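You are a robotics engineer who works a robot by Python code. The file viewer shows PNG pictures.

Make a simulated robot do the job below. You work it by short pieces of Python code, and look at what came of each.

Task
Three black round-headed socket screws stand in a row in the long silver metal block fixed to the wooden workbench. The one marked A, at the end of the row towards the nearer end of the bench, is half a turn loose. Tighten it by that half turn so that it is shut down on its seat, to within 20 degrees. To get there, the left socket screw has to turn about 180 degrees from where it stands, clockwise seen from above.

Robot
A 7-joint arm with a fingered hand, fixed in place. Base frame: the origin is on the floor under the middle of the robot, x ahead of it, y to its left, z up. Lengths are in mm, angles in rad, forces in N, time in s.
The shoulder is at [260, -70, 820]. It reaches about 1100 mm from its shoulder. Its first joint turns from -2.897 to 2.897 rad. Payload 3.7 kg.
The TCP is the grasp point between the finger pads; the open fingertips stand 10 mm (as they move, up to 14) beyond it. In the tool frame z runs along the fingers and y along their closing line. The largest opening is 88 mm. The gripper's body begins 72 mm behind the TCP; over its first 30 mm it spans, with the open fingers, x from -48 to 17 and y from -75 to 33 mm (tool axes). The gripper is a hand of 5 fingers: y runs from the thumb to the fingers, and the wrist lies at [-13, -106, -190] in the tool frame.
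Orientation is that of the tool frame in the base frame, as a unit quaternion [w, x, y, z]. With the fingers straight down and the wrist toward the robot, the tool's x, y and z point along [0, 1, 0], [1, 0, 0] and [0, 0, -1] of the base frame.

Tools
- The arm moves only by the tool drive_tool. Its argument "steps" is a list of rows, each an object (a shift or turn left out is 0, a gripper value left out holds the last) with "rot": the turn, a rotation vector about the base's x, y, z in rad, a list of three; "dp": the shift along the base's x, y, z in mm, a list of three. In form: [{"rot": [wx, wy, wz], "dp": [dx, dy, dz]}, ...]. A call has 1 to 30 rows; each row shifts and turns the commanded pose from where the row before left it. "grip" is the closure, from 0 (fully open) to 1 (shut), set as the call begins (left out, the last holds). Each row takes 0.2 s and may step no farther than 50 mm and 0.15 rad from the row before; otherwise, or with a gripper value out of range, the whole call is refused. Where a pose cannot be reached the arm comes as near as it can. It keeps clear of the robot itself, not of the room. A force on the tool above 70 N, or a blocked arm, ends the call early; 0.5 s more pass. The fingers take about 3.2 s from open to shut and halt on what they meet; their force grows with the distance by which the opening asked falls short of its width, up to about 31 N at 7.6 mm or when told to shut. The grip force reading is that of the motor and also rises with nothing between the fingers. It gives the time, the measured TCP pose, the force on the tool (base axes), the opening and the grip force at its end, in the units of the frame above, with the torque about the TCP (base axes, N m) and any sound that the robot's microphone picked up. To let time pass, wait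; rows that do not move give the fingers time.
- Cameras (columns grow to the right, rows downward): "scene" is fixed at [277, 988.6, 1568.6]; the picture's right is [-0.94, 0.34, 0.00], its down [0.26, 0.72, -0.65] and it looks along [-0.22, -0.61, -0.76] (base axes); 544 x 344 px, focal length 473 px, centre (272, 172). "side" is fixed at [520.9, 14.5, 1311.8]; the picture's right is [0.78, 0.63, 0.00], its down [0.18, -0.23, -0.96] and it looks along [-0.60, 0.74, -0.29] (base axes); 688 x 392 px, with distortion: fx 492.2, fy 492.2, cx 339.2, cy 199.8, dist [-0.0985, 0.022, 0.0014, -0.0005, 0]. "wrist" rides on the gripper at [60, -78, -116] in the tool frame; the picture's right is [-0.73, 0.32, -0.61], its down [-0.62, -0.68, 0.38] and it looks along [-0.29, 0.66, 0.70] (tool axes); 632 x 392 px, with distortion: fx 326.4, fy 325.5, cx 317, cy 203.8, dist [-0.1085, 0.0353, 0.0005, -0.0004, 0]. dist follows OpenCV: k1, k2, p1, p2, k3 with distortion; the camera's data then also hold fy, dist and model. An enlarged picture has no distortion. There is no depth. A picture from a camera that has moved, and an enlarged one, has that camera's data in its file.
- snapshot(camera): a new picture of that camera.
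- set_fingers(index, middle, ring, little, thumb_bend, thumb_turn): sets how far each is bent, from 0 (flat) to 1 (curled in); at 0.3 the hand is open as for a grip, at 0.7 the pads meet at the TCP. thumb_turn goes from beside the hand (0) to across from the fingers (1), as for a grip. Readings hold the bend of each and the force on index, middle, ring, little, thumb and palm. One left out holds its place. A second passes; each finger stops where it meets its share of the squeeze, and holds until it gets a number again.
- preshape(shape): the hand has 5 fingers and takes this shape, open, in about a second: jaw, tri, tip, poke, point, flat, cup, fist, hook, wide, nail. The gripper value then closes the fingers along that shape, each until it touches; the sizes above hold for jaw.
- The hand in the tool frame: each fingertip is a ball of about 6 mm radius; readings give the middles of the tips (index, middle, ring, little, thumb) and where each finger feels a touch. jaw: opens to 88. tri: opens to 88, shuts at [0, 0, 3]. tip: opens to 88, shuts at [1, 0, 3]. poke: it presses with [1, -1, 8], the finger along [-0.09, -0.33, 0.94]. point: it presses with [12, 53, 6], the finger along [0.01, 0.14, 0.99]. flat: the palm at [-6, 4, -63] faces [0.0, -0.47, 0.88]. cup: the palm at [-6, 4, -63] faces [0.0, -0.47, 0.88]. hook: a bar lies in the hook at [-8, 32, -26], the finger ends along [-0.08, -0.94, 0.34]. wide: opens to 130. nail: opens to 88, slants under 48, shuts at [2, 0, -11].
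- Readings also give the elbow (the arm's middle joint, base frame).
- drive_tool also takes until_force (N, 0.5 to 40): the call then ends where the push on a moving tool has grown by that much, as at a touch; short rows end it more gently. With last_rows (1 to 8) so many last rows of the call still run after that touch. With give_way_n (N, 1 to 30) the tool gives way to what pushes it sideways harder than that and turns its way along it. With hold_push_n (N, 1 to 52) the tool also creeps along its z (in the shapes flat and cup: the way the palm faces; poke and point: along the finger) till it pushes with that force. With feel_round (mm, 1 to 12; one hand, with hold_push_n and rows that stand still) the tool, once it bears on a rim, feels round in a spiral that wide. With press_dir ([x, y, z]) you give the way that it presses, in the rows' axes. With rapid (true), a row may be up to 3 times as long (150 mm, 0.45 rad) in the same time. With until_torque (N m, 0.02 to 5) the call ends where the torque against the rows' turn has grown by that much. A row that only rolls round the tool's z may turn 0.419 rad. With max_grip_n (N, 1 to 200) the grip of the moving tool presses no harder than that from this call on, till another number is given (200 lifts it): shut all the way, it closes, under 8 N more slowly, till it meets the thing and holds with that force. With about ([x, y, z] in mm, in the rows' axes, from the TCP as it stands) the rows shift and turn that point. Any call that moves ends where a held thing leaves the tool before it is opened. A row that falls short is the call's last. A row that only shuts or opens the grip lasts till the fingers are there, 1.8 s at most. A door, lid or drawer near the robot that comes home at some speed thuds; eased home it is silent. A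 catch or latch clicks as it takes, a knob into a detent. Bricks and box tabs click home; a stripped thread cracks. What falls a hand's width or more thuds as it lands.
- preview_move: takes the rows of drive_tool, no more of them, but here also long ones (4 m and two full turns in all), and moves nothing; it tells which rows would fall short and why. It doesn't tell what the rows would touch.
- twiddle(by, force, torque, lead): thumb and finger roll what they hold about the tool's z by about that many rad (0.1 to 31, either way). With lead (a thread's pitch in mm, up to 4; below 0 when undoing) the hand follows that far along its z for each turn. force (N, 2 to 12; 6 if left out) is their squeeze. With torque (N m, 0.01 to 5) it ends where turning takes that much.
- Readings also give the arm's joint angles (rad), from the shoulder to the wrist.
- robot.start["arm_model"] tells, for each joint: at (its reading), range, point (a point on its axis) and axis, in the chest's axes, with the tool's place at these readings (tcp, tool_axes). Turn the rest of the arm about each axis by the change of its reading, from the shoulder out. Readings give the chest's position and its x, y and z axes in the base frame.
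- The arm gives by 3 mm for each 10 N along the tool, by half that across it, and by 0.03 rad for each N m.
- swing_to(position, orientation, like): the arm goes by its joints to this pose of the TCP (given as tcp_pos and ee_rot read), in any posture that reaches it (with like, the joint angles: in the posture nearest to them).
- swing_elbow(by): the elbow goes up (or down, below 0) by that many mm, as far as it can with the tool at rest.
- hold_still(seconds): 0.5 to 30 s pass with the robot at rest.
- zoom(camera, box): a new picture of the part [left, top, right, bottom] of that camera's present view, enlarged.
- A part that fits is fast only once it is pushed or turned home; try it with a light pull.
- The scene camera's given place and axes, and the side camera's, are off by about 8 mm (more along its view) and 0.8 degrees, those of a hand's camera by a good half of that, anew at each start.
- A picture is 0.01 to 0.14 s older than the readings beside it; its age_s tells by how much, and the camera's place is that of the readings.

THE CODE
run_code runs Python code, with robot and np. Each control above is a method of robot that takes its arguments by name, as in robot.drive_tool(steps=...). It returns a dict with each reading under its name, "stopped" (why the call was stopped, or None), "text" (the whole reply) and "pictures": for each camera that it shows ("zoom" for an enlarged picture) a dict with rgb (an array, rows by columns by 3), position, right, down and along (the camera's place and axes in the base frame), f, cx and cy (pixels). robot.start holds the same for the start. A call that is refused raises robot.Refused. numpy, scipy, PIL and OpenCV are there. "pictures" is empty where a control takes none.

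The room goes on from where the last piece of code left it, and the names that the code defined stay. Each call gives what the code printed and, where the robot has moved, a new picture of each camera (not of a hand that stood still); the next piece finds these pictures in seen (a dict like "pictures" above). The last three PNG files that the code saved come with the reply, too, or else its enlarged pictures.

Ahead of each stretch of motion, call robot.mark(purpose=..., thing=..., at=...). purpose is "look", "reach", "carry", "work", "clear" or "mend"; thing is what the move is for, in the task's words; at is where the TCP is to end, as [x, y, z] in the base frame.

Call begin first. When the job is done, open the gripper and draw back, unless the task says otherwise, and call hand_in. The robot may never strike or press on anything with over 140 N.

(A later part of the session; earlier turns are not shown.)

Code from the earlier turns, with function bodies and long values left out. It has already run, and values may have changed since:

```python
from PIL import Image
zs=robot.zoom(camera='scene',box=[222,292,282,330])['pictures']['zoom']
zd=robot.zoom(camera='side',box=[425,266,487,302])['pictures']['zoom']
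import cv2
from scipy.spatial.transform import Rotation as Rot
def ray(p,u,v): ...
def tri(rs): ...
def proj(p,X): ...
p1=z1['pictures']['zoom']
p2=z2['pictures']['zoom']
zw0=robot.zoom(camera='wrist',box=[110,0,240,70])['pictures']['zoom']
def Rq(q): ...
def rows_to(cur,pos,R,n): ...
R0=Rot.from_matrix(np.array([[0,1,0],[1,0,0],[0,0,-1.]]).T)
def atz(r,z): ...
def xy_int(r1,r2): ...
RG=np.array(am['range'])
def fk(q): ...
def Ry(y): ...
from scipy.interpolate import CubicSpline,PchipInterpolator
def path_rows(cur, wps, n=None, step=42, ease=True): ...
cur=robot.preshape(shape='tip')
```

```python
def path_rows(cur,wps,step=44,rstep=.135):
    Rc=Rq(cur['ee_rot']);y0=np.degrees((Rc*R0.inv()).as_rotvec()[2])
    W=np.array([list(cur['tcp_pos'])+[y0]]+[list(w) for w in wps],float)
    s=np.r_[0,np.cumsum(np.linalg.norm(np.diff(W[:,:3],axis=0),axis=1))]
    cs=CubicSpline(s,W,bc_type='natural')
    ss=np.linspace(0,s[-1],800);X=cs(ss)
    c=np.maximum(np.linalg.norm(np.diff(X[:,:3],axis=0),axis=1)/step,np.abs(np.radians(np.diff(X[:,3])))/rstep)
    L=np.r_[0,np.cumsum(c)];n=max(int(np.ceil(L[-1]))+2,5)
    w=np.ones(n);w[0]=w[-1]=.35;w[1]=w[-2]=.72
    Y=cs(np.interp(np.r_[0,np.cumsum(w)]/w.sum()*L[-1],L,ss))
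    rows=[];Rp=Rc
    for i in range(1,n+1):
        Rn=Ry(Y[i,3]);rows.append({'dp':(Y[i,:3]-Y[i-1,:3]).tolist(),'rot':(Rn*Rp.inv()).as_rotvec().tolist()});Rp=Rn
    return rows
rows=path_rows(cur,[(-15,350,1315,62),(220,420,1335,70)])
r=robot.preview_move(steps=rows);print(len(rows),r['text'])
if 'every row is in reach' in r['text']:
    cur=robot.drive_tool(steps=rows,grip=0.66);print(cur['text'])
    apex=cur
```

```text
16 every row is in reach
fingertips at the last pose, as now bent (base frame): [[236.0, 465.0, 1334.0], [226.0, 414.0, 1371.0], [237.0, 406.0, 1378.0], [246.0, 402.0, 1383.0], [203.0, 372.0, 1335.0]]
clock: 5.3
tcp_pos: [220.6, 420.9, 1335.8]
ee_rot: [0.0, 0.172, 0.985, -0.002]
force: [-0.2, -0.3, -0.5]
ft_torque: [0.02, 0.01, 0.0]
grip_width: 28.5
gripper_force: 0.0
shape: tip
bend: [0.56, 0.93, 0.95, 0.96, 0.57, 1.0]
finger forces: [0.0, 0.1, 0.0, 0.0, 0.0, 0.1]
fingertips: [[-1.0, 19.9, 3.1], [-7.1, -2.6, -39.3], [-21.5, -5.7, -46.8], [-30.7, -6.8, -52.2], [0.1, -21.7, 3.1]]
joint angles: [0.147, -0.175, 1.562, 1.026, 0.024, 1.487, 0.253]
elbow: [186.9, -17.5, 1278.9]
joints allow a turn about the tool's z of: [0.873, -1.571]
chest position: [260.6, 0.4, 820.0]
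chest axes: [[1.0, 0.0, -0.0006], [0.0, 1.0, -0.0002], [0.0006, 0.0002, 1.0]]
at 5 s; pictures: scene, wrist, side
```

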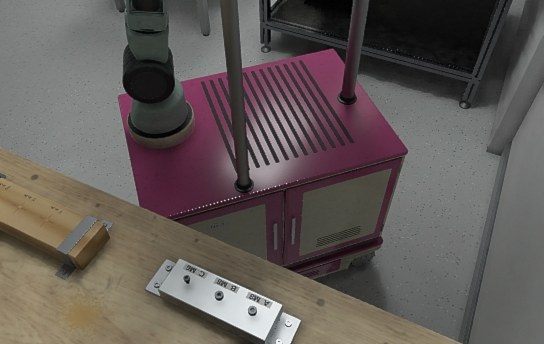

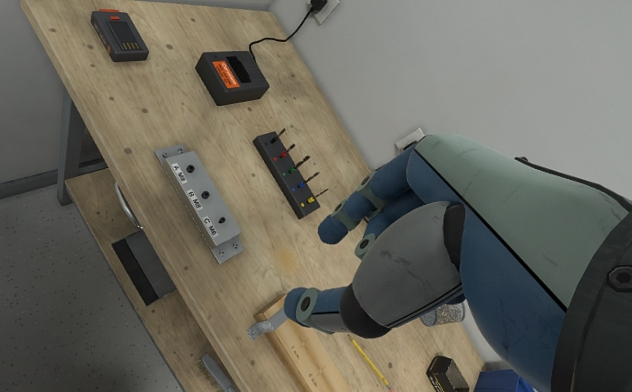

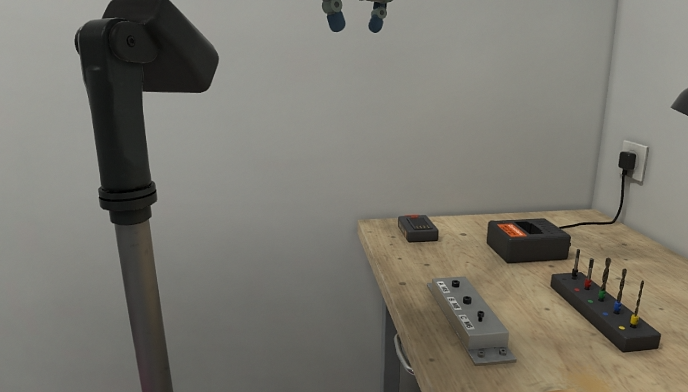

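```python
zw1=robot.zoom(camera='wrist',box=[110,140,310,268])['pictures']['zoom']
zd1=robot.zoom(camera='side',box=[310,0,410,56])['pictures']['zoom']
zf1=robot.zoom(camera='wrist',box=[230,205,420,325])['pictures']['zoom']
for wps in ([(208,702,1005,58)],[(245,570,1200,65),(208,702,1005,58)],[(208,702,1005,75)]):
    rows=path_rows(cur,wps)
    r=robot.preview_move(steps=rows[:27]+[{'dp':[-5,10,-65]},{'rot':[0,0,-.8]},{'rot':[0,0,1.5]}]);print(len(rows),r['text'].split('\n')[0])
for i,p in enumerate((zw1,zd1,zf1)): Image.fromarray(p['rgb']).resize((p['rgb'].shape[1]*2,p['rgb'].shape[0]*2),Image.LANCZOS).save(f'v{i}.png')
```

```text
12 would fall short: row 7, 8, 9, 10, 11, 12, 13, 14, 15 (row 7: the arm would meet the robot's body; short by 19.0 mm and 0.017 rad; another posture of the arm reaches the last pose)
13 would fall short: row 9, 10, 11, 12, 13, 14, 15, 16 (row 9: the arm would meet the robot's body; short by 9.0 mm and 0.0 rad; another posture of the arm reaches the last pose)
12 would fall short: row 10, 11, 12, 13, 14, 15 (row 10: the arm would meet the robot's body; short by 10.0 mm and 0.0 rad; another posture of the arm reaches the last pose)
at 5 s; pictures: scene, wrist, side, v0.png, v1.png, v2.png
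```

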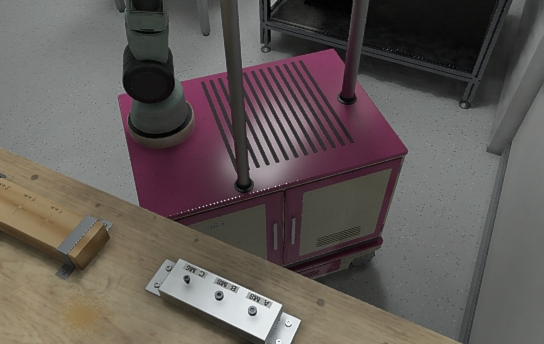

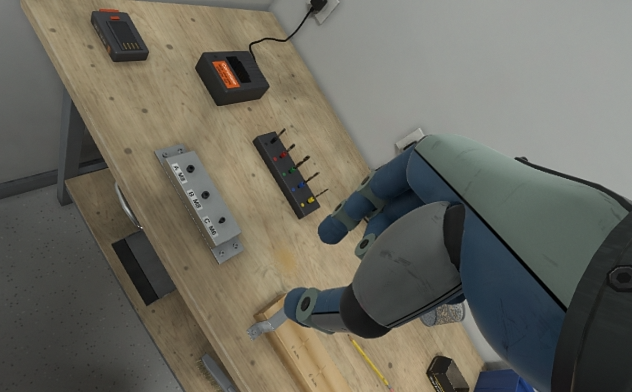

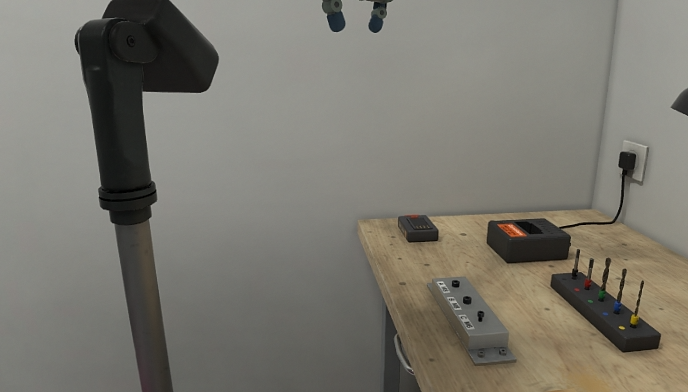

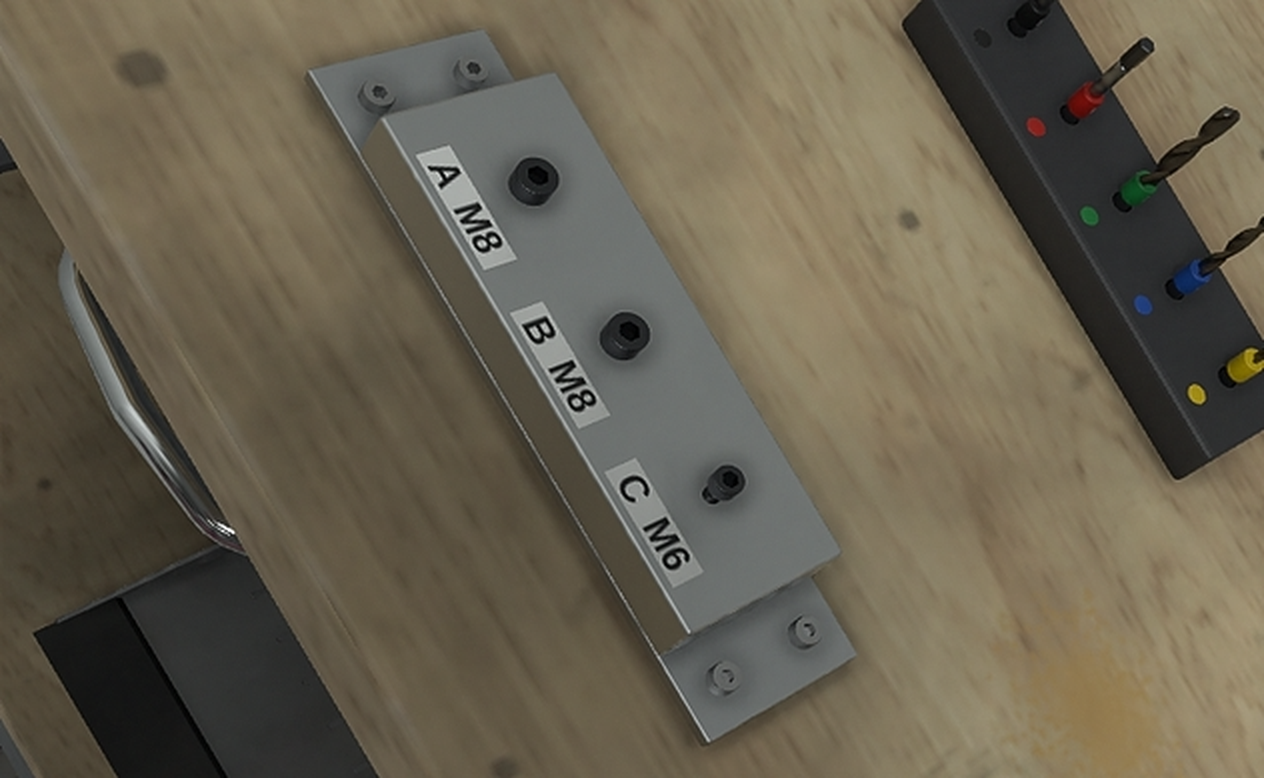

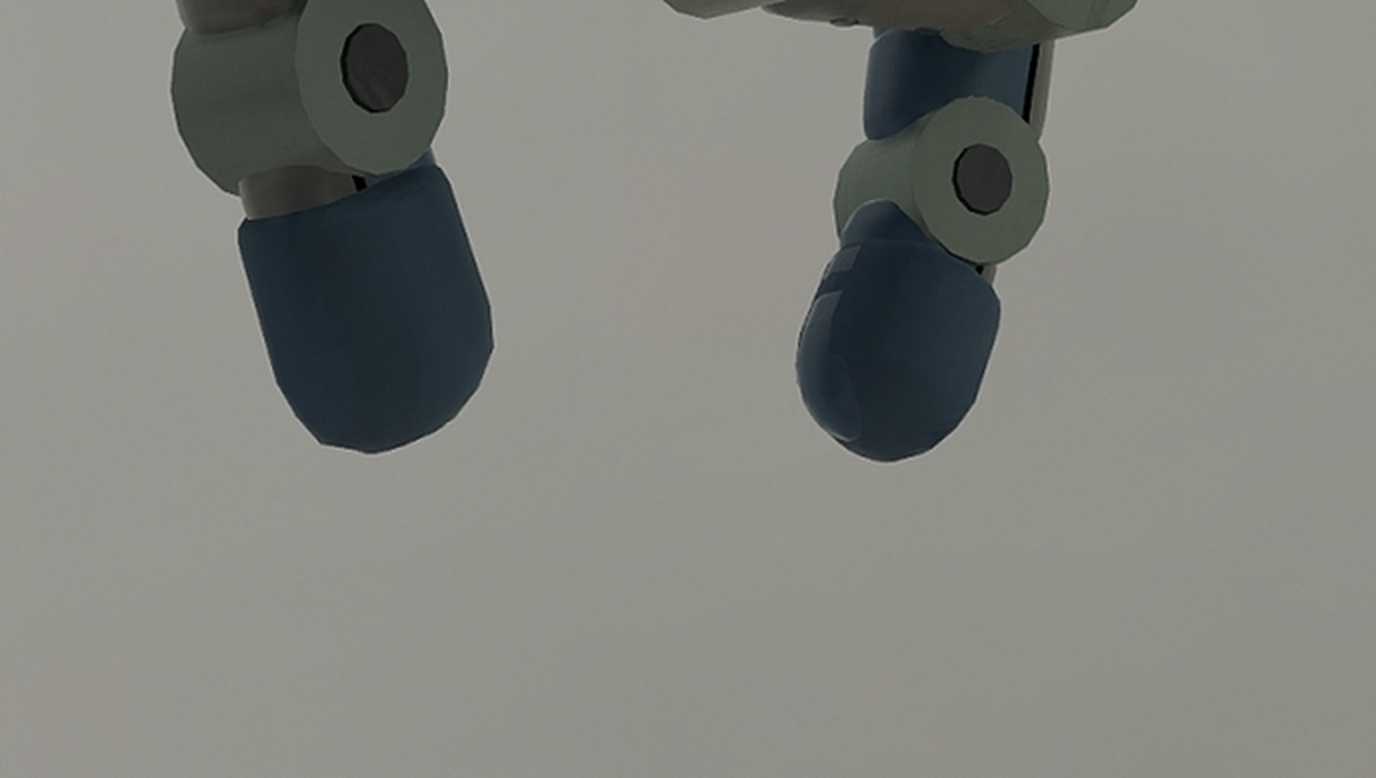

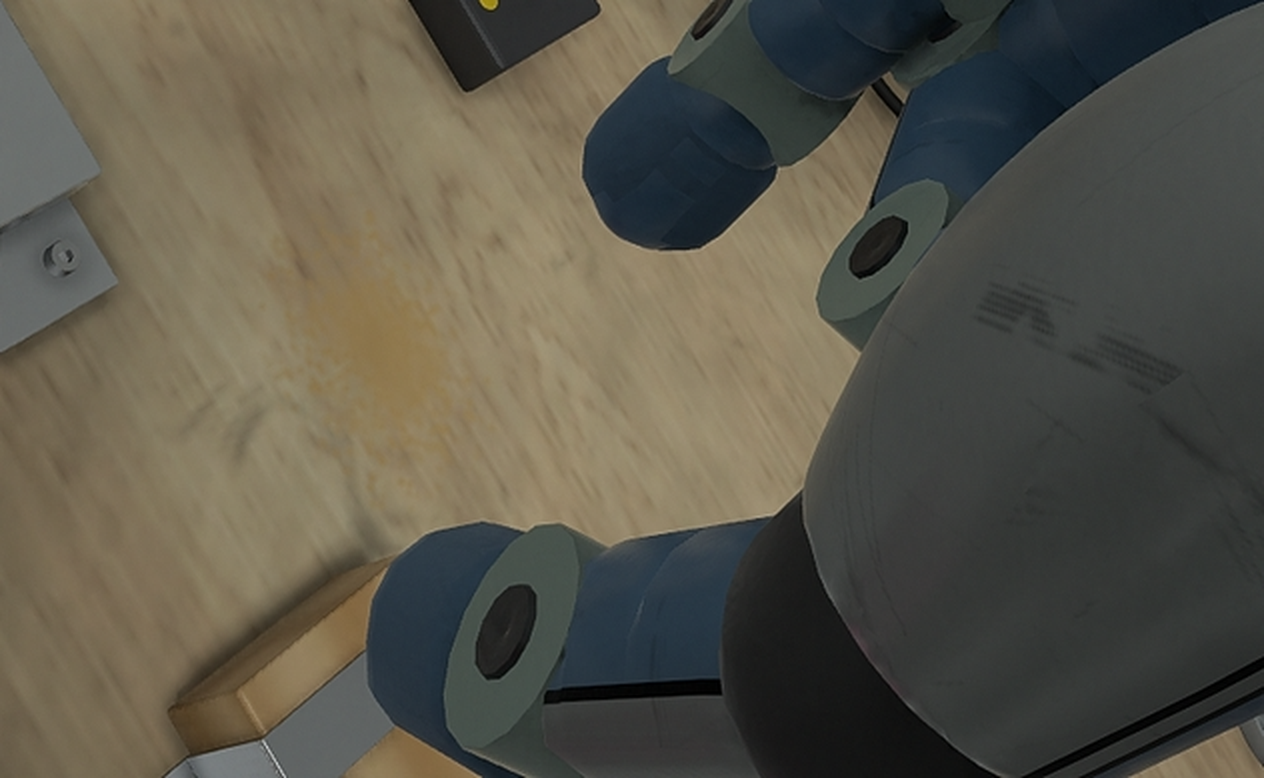

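```python
from scipy.optimize import least_squares
def tipw(c,i): return np.array(c['tcp_pos'])+Rq(c['ee_rot']).apply(c['fingertips'][i])
obs=[] # cam, picture, name or fixed point, uv, sigma(mm)
for n,a,b in [('B',(253,185),(313,126)),('C',(149,132),(359,175)),('c1',(127,71),(321,250)),('c2',(60,166),(455,241)),('c3',(457,219),(198,61)),('c4',(402,334),(307,55)),('f1',(91,99),(362,309)),('f2',(53,152),(436,304))]:
    obs+= [('scene',p1,n,a,.7),('side',p2,n,b,.7)]
obs+=[('scene',zs,'A',(275,160),.3),('side',zd,'A',(339,168),.3)]
for n,c in [('C',(377,44)),('c1',(496,202)),('c2',(463,54)),('f1',(514,230)),('f2',(496,153))]: obs.append(('wrist',zw0,n,c,.8))
for n,c in [('A',(537,177)),('B',(629,332)),('C',(729,481)),('c1',(688,634)),('c2',(840,551)),('c3',(382,119)),('c4',(555,73)),('f1',(726,676)),('f2',(808,630))]: obs.append(('wrist',zw1,n,(c[0]/2,c[1]/2),.7))
obs+=[('side',zd1,tipw(apex,4),(379/2,345/2),1.),('side',zd1,tipw(apex,0),(888/2,372/2),1.),('wrist',zf1,tipw(apex,0),(664/2,170/2),.6),('wrist',zf1,tipw(apex,4),(472/2,632/2),.8)]
cams=['scene','side','wrist']
def corr(p,x):
    M=np.c_[p['right'],p['down'],p['along']];M2=M@Rot.from_rotvec(x[3:]).as_matrix()
    q=dict(p);q['position']=np.array(p['position'])+M@x[:3];q['right'],q['down'],q['along']=M2.T;return q
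def bundle():
    names=sorted({o[2] for o in obs if isinstance(o[2],str)})
    X0=[tri([ray(o[1],*o[3]) for o in obs if isinstance(o[2],str) and o[2]==n])[0] for n in names]
    sg=np.r_[[5,5,9,.009,.009,.009]*2,[3,3,4,.005,.005,.005]]
    def f(x):
        r=list(x[:18]/sg)
        for cam,p,n,uv,s in obs:
            q=corr(p,x[6*cams.index(cam):][:6]);X=x[18+3*names.index(n):][:3] if isinstance(n,str) else n
            d=(X-q['position'])@q['along'];r+=list((proj(q,X)[0]-uv)*d/q['f']/s)
        zz=np.array([x[18+3*names.index(n)+2] for n in('c1','c2','c3','c4')]);r+=list((zz-zz.mean())/.4)
        return np.array(r)
    s=least_squares(f,np.r_[np.zeros(18),np.ravel(X0)],x_scale=np.r_[sg,np.ones(3*len(names))])
    cov=np.linalg.inv(s.jac.T@s.jac);i=18+3*names.index('A')
    print('cost',s.cost,'sdA',np.sqrt(np.diag(cov))[i:i+3].round(2))
    return {c:s.x[6*i:6*i+6] for i,c in enumerate(cams)},{n:s.x[18+3*i:][:3] for i,n in enumerate(names)},s
CX,PT,s=bundle()
for k,v in CX.items():print(k,v.round(3))
for k,v in PT.items():print(k,v.round(1))
def ik(pos,R,ex,qi):
    def f(q):
        p,M,P=fk(q);return np.r_[p-pos,300*(Rot.from_matrix(M)*R.inv()).as_rotvec(),.1*(P[3,0]-ex),.01*(q-qi)]
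    s=least_squares(f,qi,bounds=(RG[:,0],RG[:,1]));return s.x
qc=np.array(cur['joint angles'])
def mastd(q):
    p,M,P=fk(q);pts=np.vstack([np.linspace(P[1],P[3],20),np.linspace(P[3],P[4],8),np.linspace(P[4],P[5],15),np.linspace(P[5],p,10)])
    m=np.vstack([np.linspace([80,235,600],[80,235,1330],40),np.linspace([80,235,1320],[125,280,1300],5)])
    return np.linalg.norm(pts[:,None]-m[None],axis=2).min()
for ex in (230,270,310,350):
    q=ik(PT['A']+[0,0,55],Ry(58),ex,qc);print(ex,q.round(2),fk(q)[2][3].round(),[round(mastd(qc+(q-qc)*t)) for t in np.linspace(0,1,6)],[fk(qc+(q-qc)*t)[0].round().tolist() for t in (.25,.5,.75,.9)])
```

```text
cost 14.275582809765435 sdA [1.54 1.12 2.98]
scene [-4.298 -5.297 -3.482  0.01  -0.012 -0.007]
side [ 2.131  0.674  2.148 -0.005  0.     0.014]
wrist [-1.861  1.602 -4.384 -0.    -0.006  0.   ]
A [213.  700.2 942.3]
B [251.4 661.5 941.6]
C [289.9 622.9 947.1]
c1 [293.1 578.7 933.3]
c2 [333.9 619.  933.6]
c3 [168.5 703.9 933.4]
c4 [209.4 745.2 933.3]
f1 [313.4 576.9 914.6]
f2 [336.1 599.1 914.5]
230 [ 1.1  -0.56  2.57  1.21 -0.07  0.9   0.64] [ 153.  188. 1196.] [166, 108, 54, 11, 37, 73] [[185.0, 490.0, 1288.0], [172.0, 568.0, 1211.0], [183.0, 642.0, 1111.0], [199.0, 679.0, 1044.0]]
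270 [ 1.1  -0.56  2.57  1.21 -0.07  0.9   0.64] [ 154.  188. 1196.] [166, 108, 54, 11, 37, 73] [[185.0, 490.0, 1288.0], [172.0, 568.0, 1211.0], [183.0, 642.0, 1111.0], [200.0, 679.0, 1044.0]]
310 [ 1.1  -0.56  2.57  1.21 -0.07  0.9   0.64] [ 154.  188. 1197.] [166, 108, 54, 11, 37, 73] [[185.0, 490.0, 1288.0], [172.0, 568.0, 1211.0], [183.0, 642.0, 1111.0], [200.0, 679.0, 1044.0]]
350 [ 1.1  -0.56  2.57  1.21 -0.07  0.9   0.64] [ 154.  188. 1197.] [166, 108, 54, 11, 37, 73] [[185.0, 490.0, 1288.0], [173.0, 568.0, 1211.0], [183.0, 641.0, 1111.0], [200.0, 679.0, 1044.0]]
at 5 s; pictures: none, as the robot has not moved
```

```python
hover=PT['A']+[0,0,45]
for ex in (200,230,270,310,350,400):
    q=ik(hover,Ry(58),ex,np.array([-1.5,.55,0,1.2,0,.9,.3]));print(ex,q.round(2),fk(q)[2][3].round(),[round(mastd(qc+(q-qc)*t)) for t in np.linspace(0,1,8)],[fk(qc+(q-qc)*t)[0].round().tolist() for t in (.25,.5,.75,.9)])
```

```text
200 [-1.83  0.52 -0.2   1.23 -0.36  0.91  0.82] [ 200.  190. 1205.] [166, 203, 242, 241, 222, 187, 141, 104] [[304.0, 440.0, 1343.0], [351.0, 533.0, 1259.0], [314.0, 638.0, 1119.0], [259.0, 682.0, 1035.0]]
230 [-1.68  0.51  0.05  1.23 -0.53  0.95  0.92] [ 230.  194. 1206.] [166, 200, 237, 236, 220, 192, 154, 121] [[300.0, 439.0, 1342.0], [345.0, 526.0, 1265.0], [313.0, 631.0, 1132.0], [259.0, 679.0, 1043.0]]
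270 [-1.48  0.53  0.38  1.23 -0.74  1.01  1.03] [ 270.  202. 1202.] [166, 198, 233, 233, 220, 199, 173, 150] [[296.0, 438.0, 1340.0], [341.0, 519.0, 1269.0], [313.0, 624.0, 1141.0], [260.0, 676.0, 1050.0]]
310 [-1.3   0.59  0.69  1.23 -0.95  1.1   1.12] [ 310.  213. 1190.] [166, 197, 231, 233, 224, 209, 195, 184] [[296.0, 436.0, 1336.0], [341.0, 514.0, 1268.0], [315.0, 618.0, 1145.0], [262.0, 673.0, 1053.0]]
350 [-1.17  0.68  0.99  1.23 -1.15  1.22  1.19] [ 350.  230. 1169.] [166, 196, 232, 236, 231, 223, 219, 221] [[298.0, 433.0, 1332.0], [344.0, 508.0, 1264.0], [320.0, 613.0, 1144.0], [265.0, 671.0, 1053.0]]
400 [-1.06  0.86  1.37  1.23 -1.46  1.43  1.25] [ 400.  264. 1118.] [166, 195, 232, 246, 247, 247, 254, 274] [[304.0, 427.0, 1325.0], [353.0, 500.0, 1255.0], [327.0, 607.0, 1137.0], [269.0, 668.0, 1050.0]]
at 5 s; pictures: none, as the robot has not moved
```

```python
q=ik(hover,Ry(58),290,np.array([-1.5,.55,0,1.2,0,.9,.3]))
x,y,z,w=Ry(58).as_quat()
robot.mark(purpose='reach',thing='socket screw A',at=hover.round(1).tolist())
cur=robot.swing_to(position=hover.tolist(),orientation=[w,x,y,z],like=q.tolist());print(cur['text'])
```

```text
clock: 10.2
tcp_pos: [213.0, 700.6, 987.2]
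ee_rot: [0.0, 0.275, 0.961, -0.001]
force: [-0.3, 0.7, 0.0]
ft_torque: [-0.02, 0.02, 0.0]
grip_width: 28.6
gripper_force: 0.1
shape: tip
bend: [0.56, 0.93, 0.95, 0.96, 0.57, 1.0]
finger forces: [0.0, 0.0, 0.1, 0.1, 0.1, 0.0]
fingertips: [[-1.0, 19.9, 3.1], [-7.1, -2.6, -39.3], [-21.5, -5.7, -46.8], [-30.7, -6.8, -52.2], [0.1, -21.7, 3.1]]
joint angles: [-1.389, 0.555, 0.538, 1.227, -0.84, 1.059, 1.072]
elbow: [289.4, 206.1, 1194.2]
chest position: [260.6, 1.0, 820.0]
chest axes: [[1.0, 0.0001, -0.0007], [-0.0001, 1.0, -0.0009], [0.0007, 0.0009, 1.0]]
at 10 s; pictures: scene, wrist, side
```

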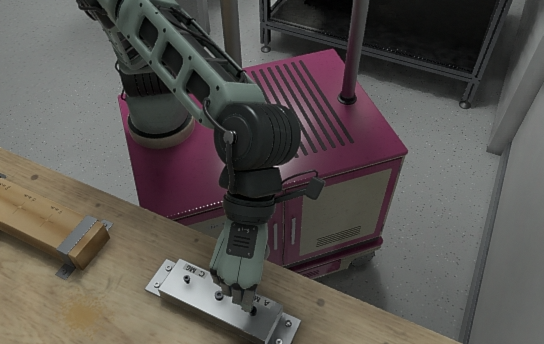

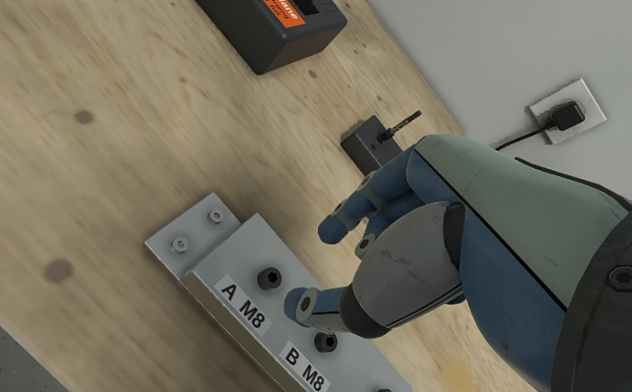

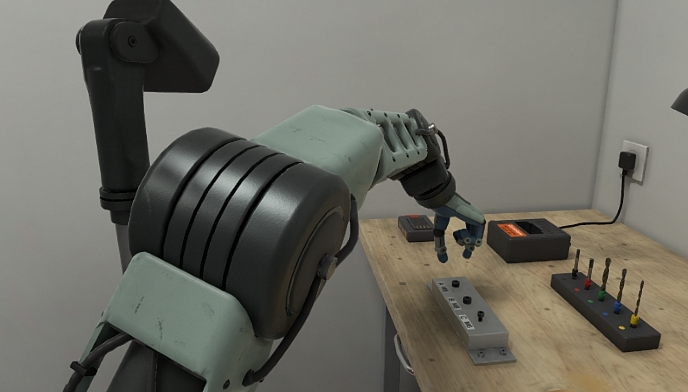

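```python
hov=cur
def big(ps,k=2):
    for i,p in enumerate(ps): Image.fromarray(p['rgb']).resize((p['rgb'].shape[1]*k,p['rgb'].shape[0]*k),Image.LANCZOS).save(f'v{i}.png')
zw2=robot.zoom(camera='wrist',box=[160,200,400,360])['pictures']['zoom']
zd2=robot.zoom(camera='side',box=[400,236,520,308])['pictures']['zoom']
zs2=robot.zoom(camera='scene',box=[205,275,300,335])['pictures']['zoom']
big([zw2,zd2,zs2])
for c,p in (('wrist',zw2),('side',zd2),('scene',zs2)):
    print(c,(2*proj(corr(p,CX[c]),np.array([PT['A'],PT['B'],tipw(hov,0),tipw(hov,4)]))).round())
```

```text
wrist [[595. 380.]
 [868. 693.]
 [861. 155.]
 [718. 472.]]
side [[636. 487.]
 [760. 662.]
 [769. 221.]
 [528. 258.]]
scene [[543. 397.]
 [162. 221.]
 [481. 399.]
 [577.  81.]]
at 10 s; pictures: v0.png, v1.png, v2.png
```

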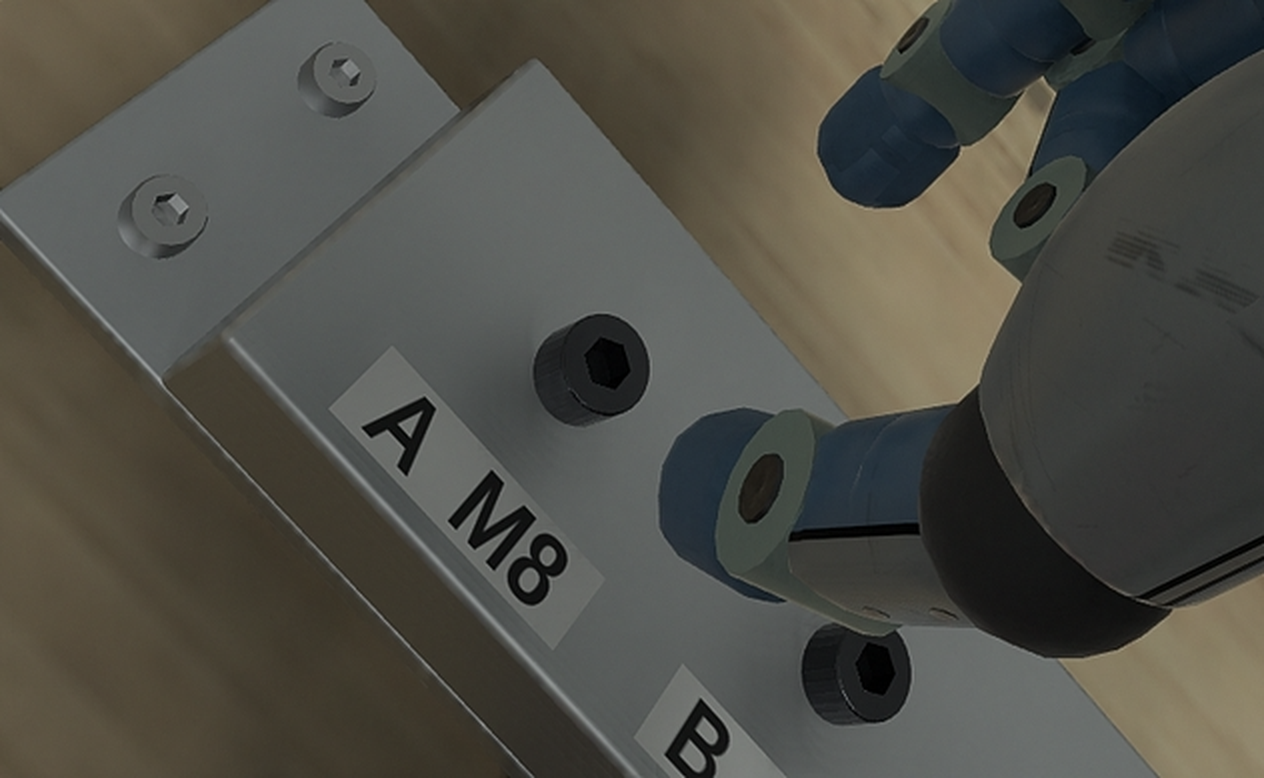

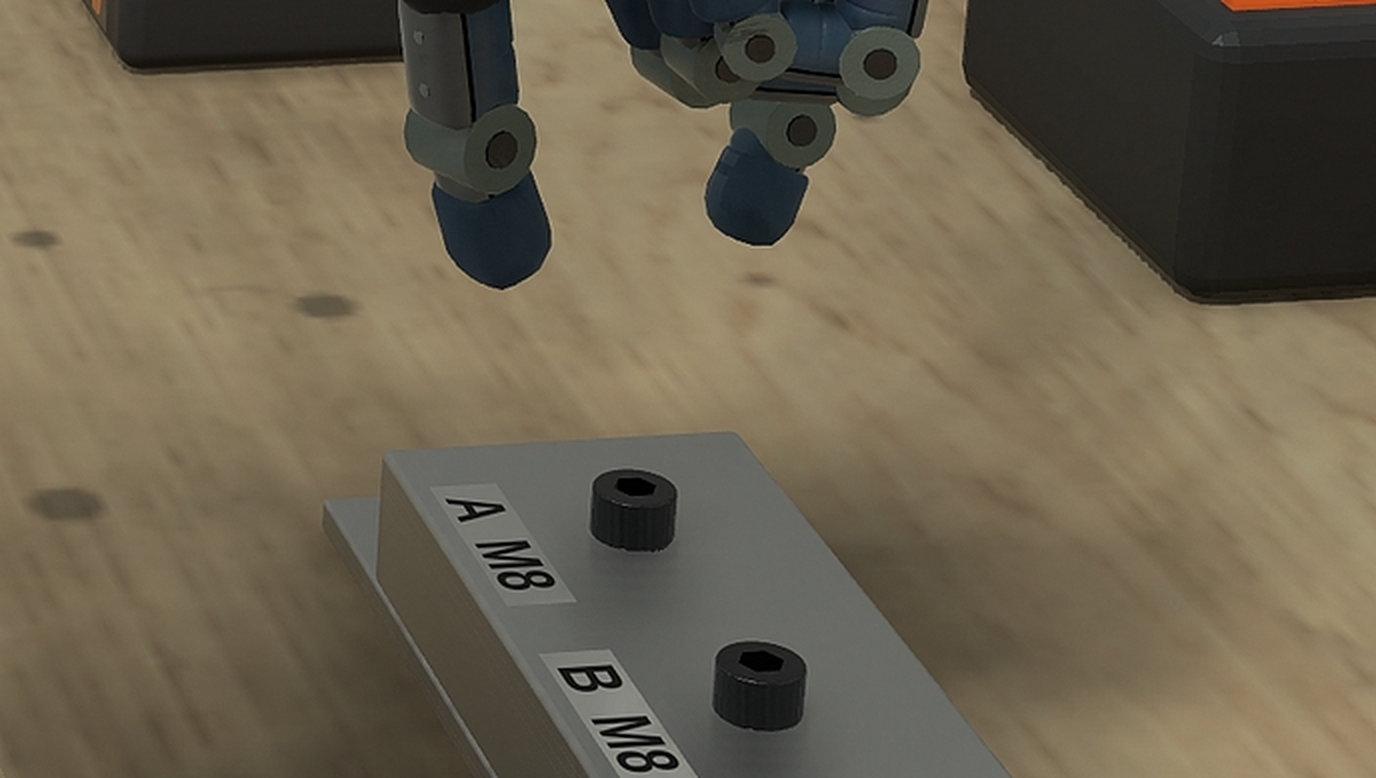

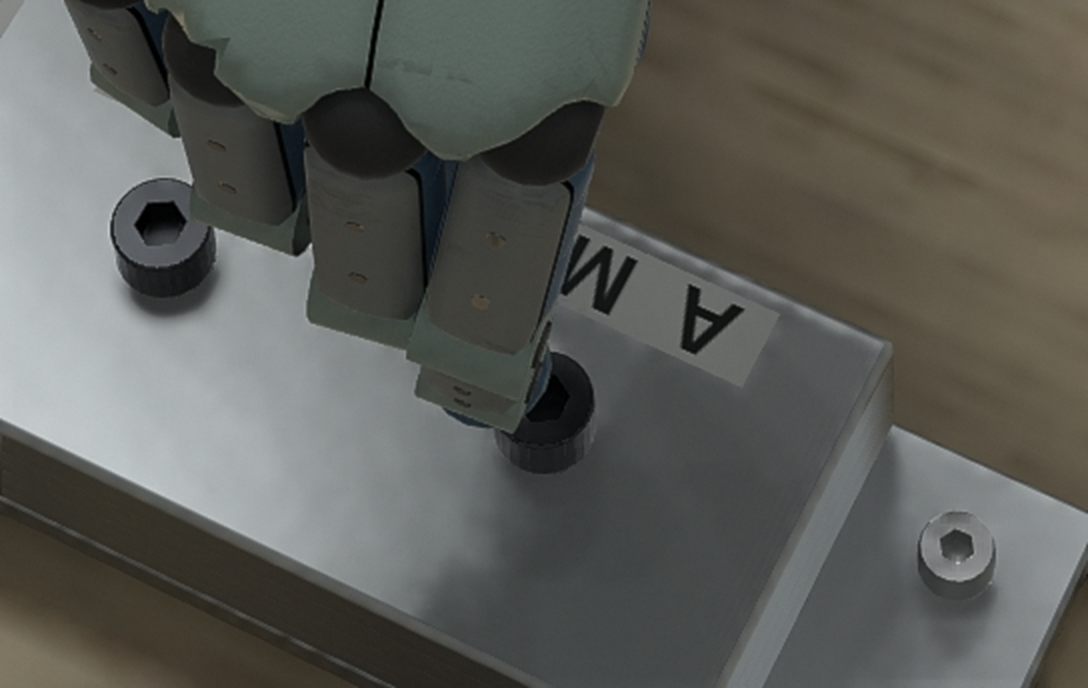

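```python
for n,c in [('A',(607,364)),('B',(875,668)),('c3',(226,337)),('c4',(537,57))]: obs.append(('wrist',zw2,n,(c[0]/2,c[1]/2),.3 if n in 'AB' else .6))
obs+=[('side',zd2,tipw(hov,4),(500/2,238/2),.7),('side',zd2,tipw(hov,0),(752/2,202/2),.7),('scene',zs2,tipw(hov,0),(492/2,374/2),1.)]
obs+=[('side',zd2,'B',(760/2,661/2),.3),('scene',zs2,'B',(161/2,223/2),.3),('wrist',zw2,'g1',(171/2,209/2),.3),('wrist',zw1,'g1',(379/2,93/2),.6),('scene',zs2,'g1',(957/2,547/2),.3),('wrist',zw2,'g2',(345/2,72/2),.3),('wrist',zw1,'g2',(474/2,69/2),.6)]
CX,PT,s=bundle()
for k,v in CX.items():print(k,v.round(3))
for k,v in PT.items():print(k,v.round(1))
for c,p in (('wrist',zw2),('side',zd2),('scene',zs2)):
    print(c,(2*proj(corr(p,CX[c]),np.array([PT['A'],PT['B'],tipw(hov,0),tipw(hov,4)]))).round())
def top(p,c,X,half=9,n=360):
    g=np.linspace(-half,half,n);xx,yy=np.meshgrid(g,-g)
    uv=proj(corr(p,CX[c]),X+np.c_[xx.ravel(),yy.ravel(),0*xx.ravel()]).astype('float32').reshape(n,n,2)
    im=cv2.remap(p['rgb'],uv[...,0],uv[...,1],cv2.INTER_CUBIC)
    return (255*(im/255.)**.55).astype('uint8')
zwA0=robot.zoom(camera='wrist',box=[230,254,310,304])['pictures']['zoom']
zdA0=robot.zoom(camera='side',box=[432,274,490,308])['pictures']['zoom']
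Image.fromarray(np.hstack([top(zs,'scene',PT['A']),top(zwA0,'wrist',PT['A']),top(zdA0,'side',PT['A']),top(zw2,'wrist',PT['B'])])).save('top.png')
big([zdA0])
print(robot.preview_move(steps=[{'dp':[2,2,-45]},{'rot':[0,0,-.9]},{'rot':[0,0,2.]}])['text'])
```

```text
cost 22.77080172102126 sdA [0.38 0.43 0.55]
scene [-4.484e+00 -5.303e+00 -9.501e+00  8.000e-03 -1.400e-02 -5.000e-03]
side [ 1.944e+00  1.828e+00 -3.172e+00 -6.000e-03  2.000e-03  9.000e-03]
wrist [-3.566e+00  1.792e+00 -6.638e+00 -1.000e-03  2.000e-03 -3.000e-03]
A [216.  702.1 939.5]
B [254.7 663.1 939.1]
C [293.5 624.  944.7]
c1 [296.8 579.4 930.7]
c2 [337.9 620.1 931. ]
c3 [171.  705.7 930.6]
c4 [212.4 747.6 930.6]
f1 [317.3 577.5 912. ]
f2 [340.2 599.9 912. ]
g1 [169.2 726.5 911.6]
g2 [192.1 749.6 911.2]
wrist [[607. 364.]
 [873. 669.]
 [863. 151.]
 [724. 463.]]
side [[635. 487.]
 [761. 661.]
 [747. 206.]
 [507. 241.]]
scene [[543. 397.]
 [161. 222.]
 [498. 369.]
 [593.  55.]]
every row is in reach
fingertips at the last pose, as now bent (base frame): [[205.0, 719.0, 939.0], [223.0, 703.0, 982.0], [236.0, 708.0, 989.0], [244.0, 712.0, 994.0], [226.0, 683.0, 939.0]]
at 10 s; pictures: scene, wrist, side, top.png, v0.png
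```

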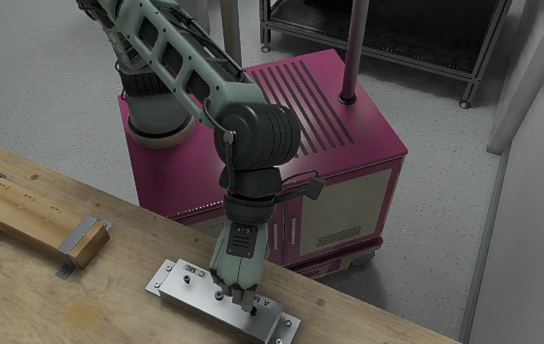

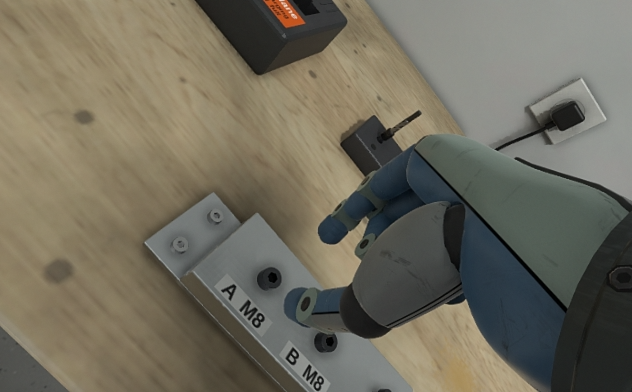

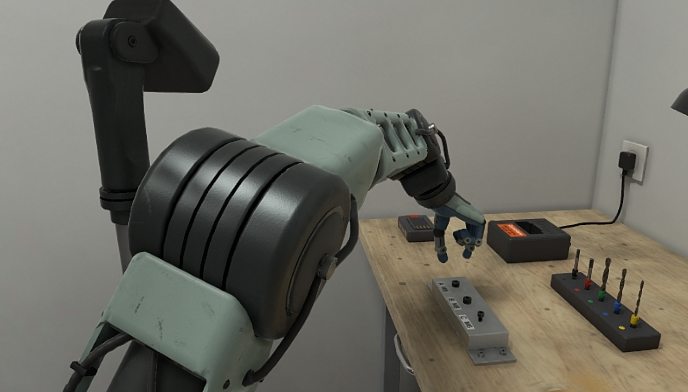

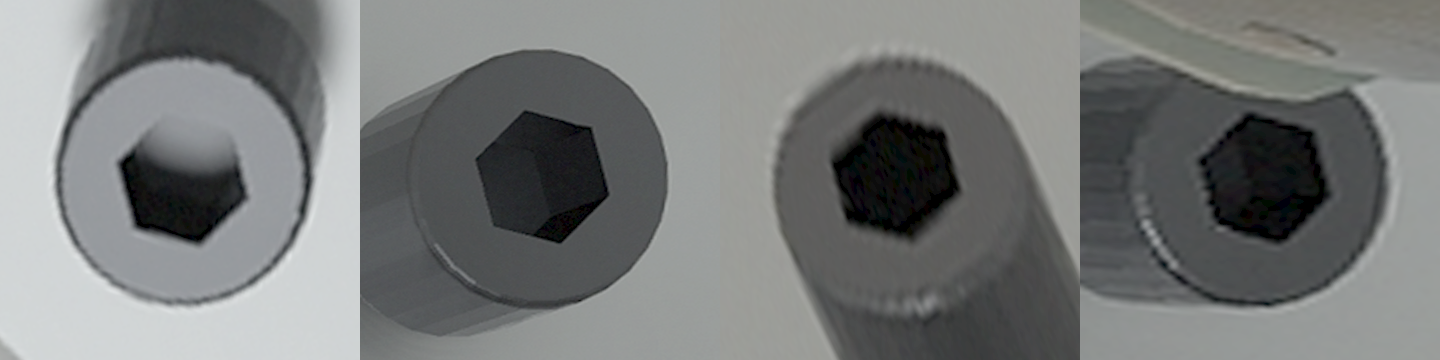

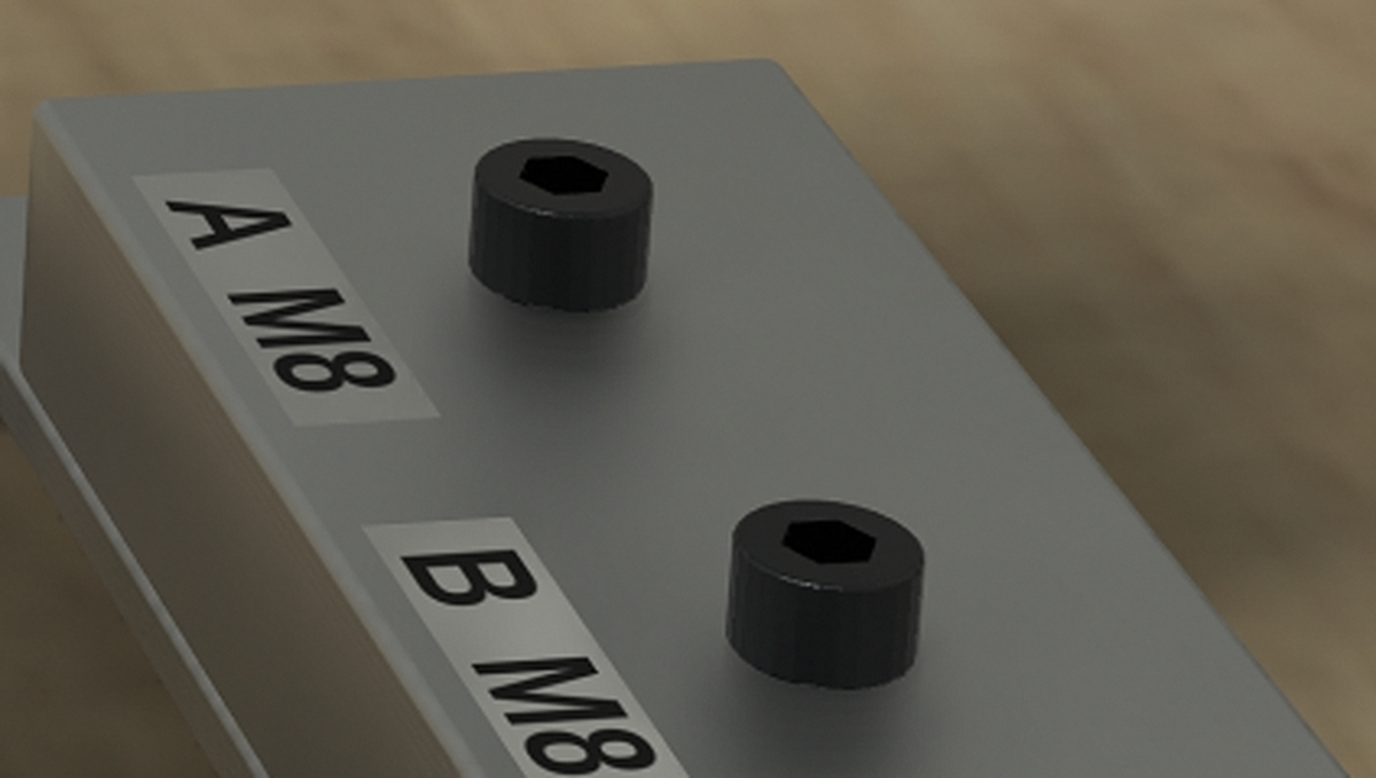

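```python
tgt=np.array([216.3,702.6,942.3])
robot.mark(purpose='reach',thing='socket screw A',at=tgt.tolist())
d=tgt-np.array(cur['tcp_pos'])
wz=np.array([.12,.24,.26,.2,.11,.05,.02]);wx=np.array([.2,.35,.3,.15,0,0,0])
cur=robot.drive_tool(steps=[{'dp':[d[0]*a,d[1]*a,d[2]*b]} for a,b in zip(wx,wz)],grip=0.77,until_force=4)
print(cur['text'])
def look():
    w=robot.zoom(camera='wrist',box=[250,222,380,312])['pictures']['zoom']
    d=robot.zoom(camera='side',box=[425,264,490,308])['pictures']['zoom']
    s=robot.zoom(camera='scene',box=[222,292,282,330])['pictures']['zoom']
    big([w,d,s]);return w,d,s
L1=look()
for c,p in zip(('wrist','side','scene'),L1):
    print(c,(2*proj(corr(p,CX[c]),np.array([PT['A'],tipw(cur,0),tipw(cur,4)]))).round())
```

```text
clock: 12.5
tcp_pos: [216.1, 701.8, 942.2]
ee_rot: [0.0, 0.275, 0.961, -0.001]
force: [0.0, 0.3, 0.7]
ft_torque: [0.0, 0.0, 0.02]
grip_width: 19.4
gripper_force: 0.2
shape: tip
bend: [0.61, 0.93, 0.95, 0.96, 0.62, 1.0]
finger forces: [0.0, 0.0, 0.0, 0.0, 0.0, 0.0]
fingertips: [[0.2, 16.1, 2.6], [-7.5, -3.0, -39.2], [-20.9, -6.5, -45.9], [-30.6, -7.3, -52.1], [0.2, -16.7, 3.0]]
joint angles: [-1.391, 0.571, 0.51, 1.311, -0.871, 0.977, 1.136]
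elbow: [290.2, 211.1, 1195.9]
joints allow a turn about the tool's z of: [1.396, -2.443]
chest position: [260.7, 1.0, 820.0]
chest axes: [[1.0, 0.0, -0.0007], [0.0, 1.0, -0.001], [0.0007, 0.001, 1.0]]
wrist [[646. 319.]
 [732. 112.]
 [542. 571.]]
side [[654. 310.]
 [798. 283.]
 [499. 341.]]
scene [[551. 320.]
 [500. 509.]
 [602. 127.]]
at 13 s; pictures: scene, wrist, side, v0.png, v1.png, v2.png
```

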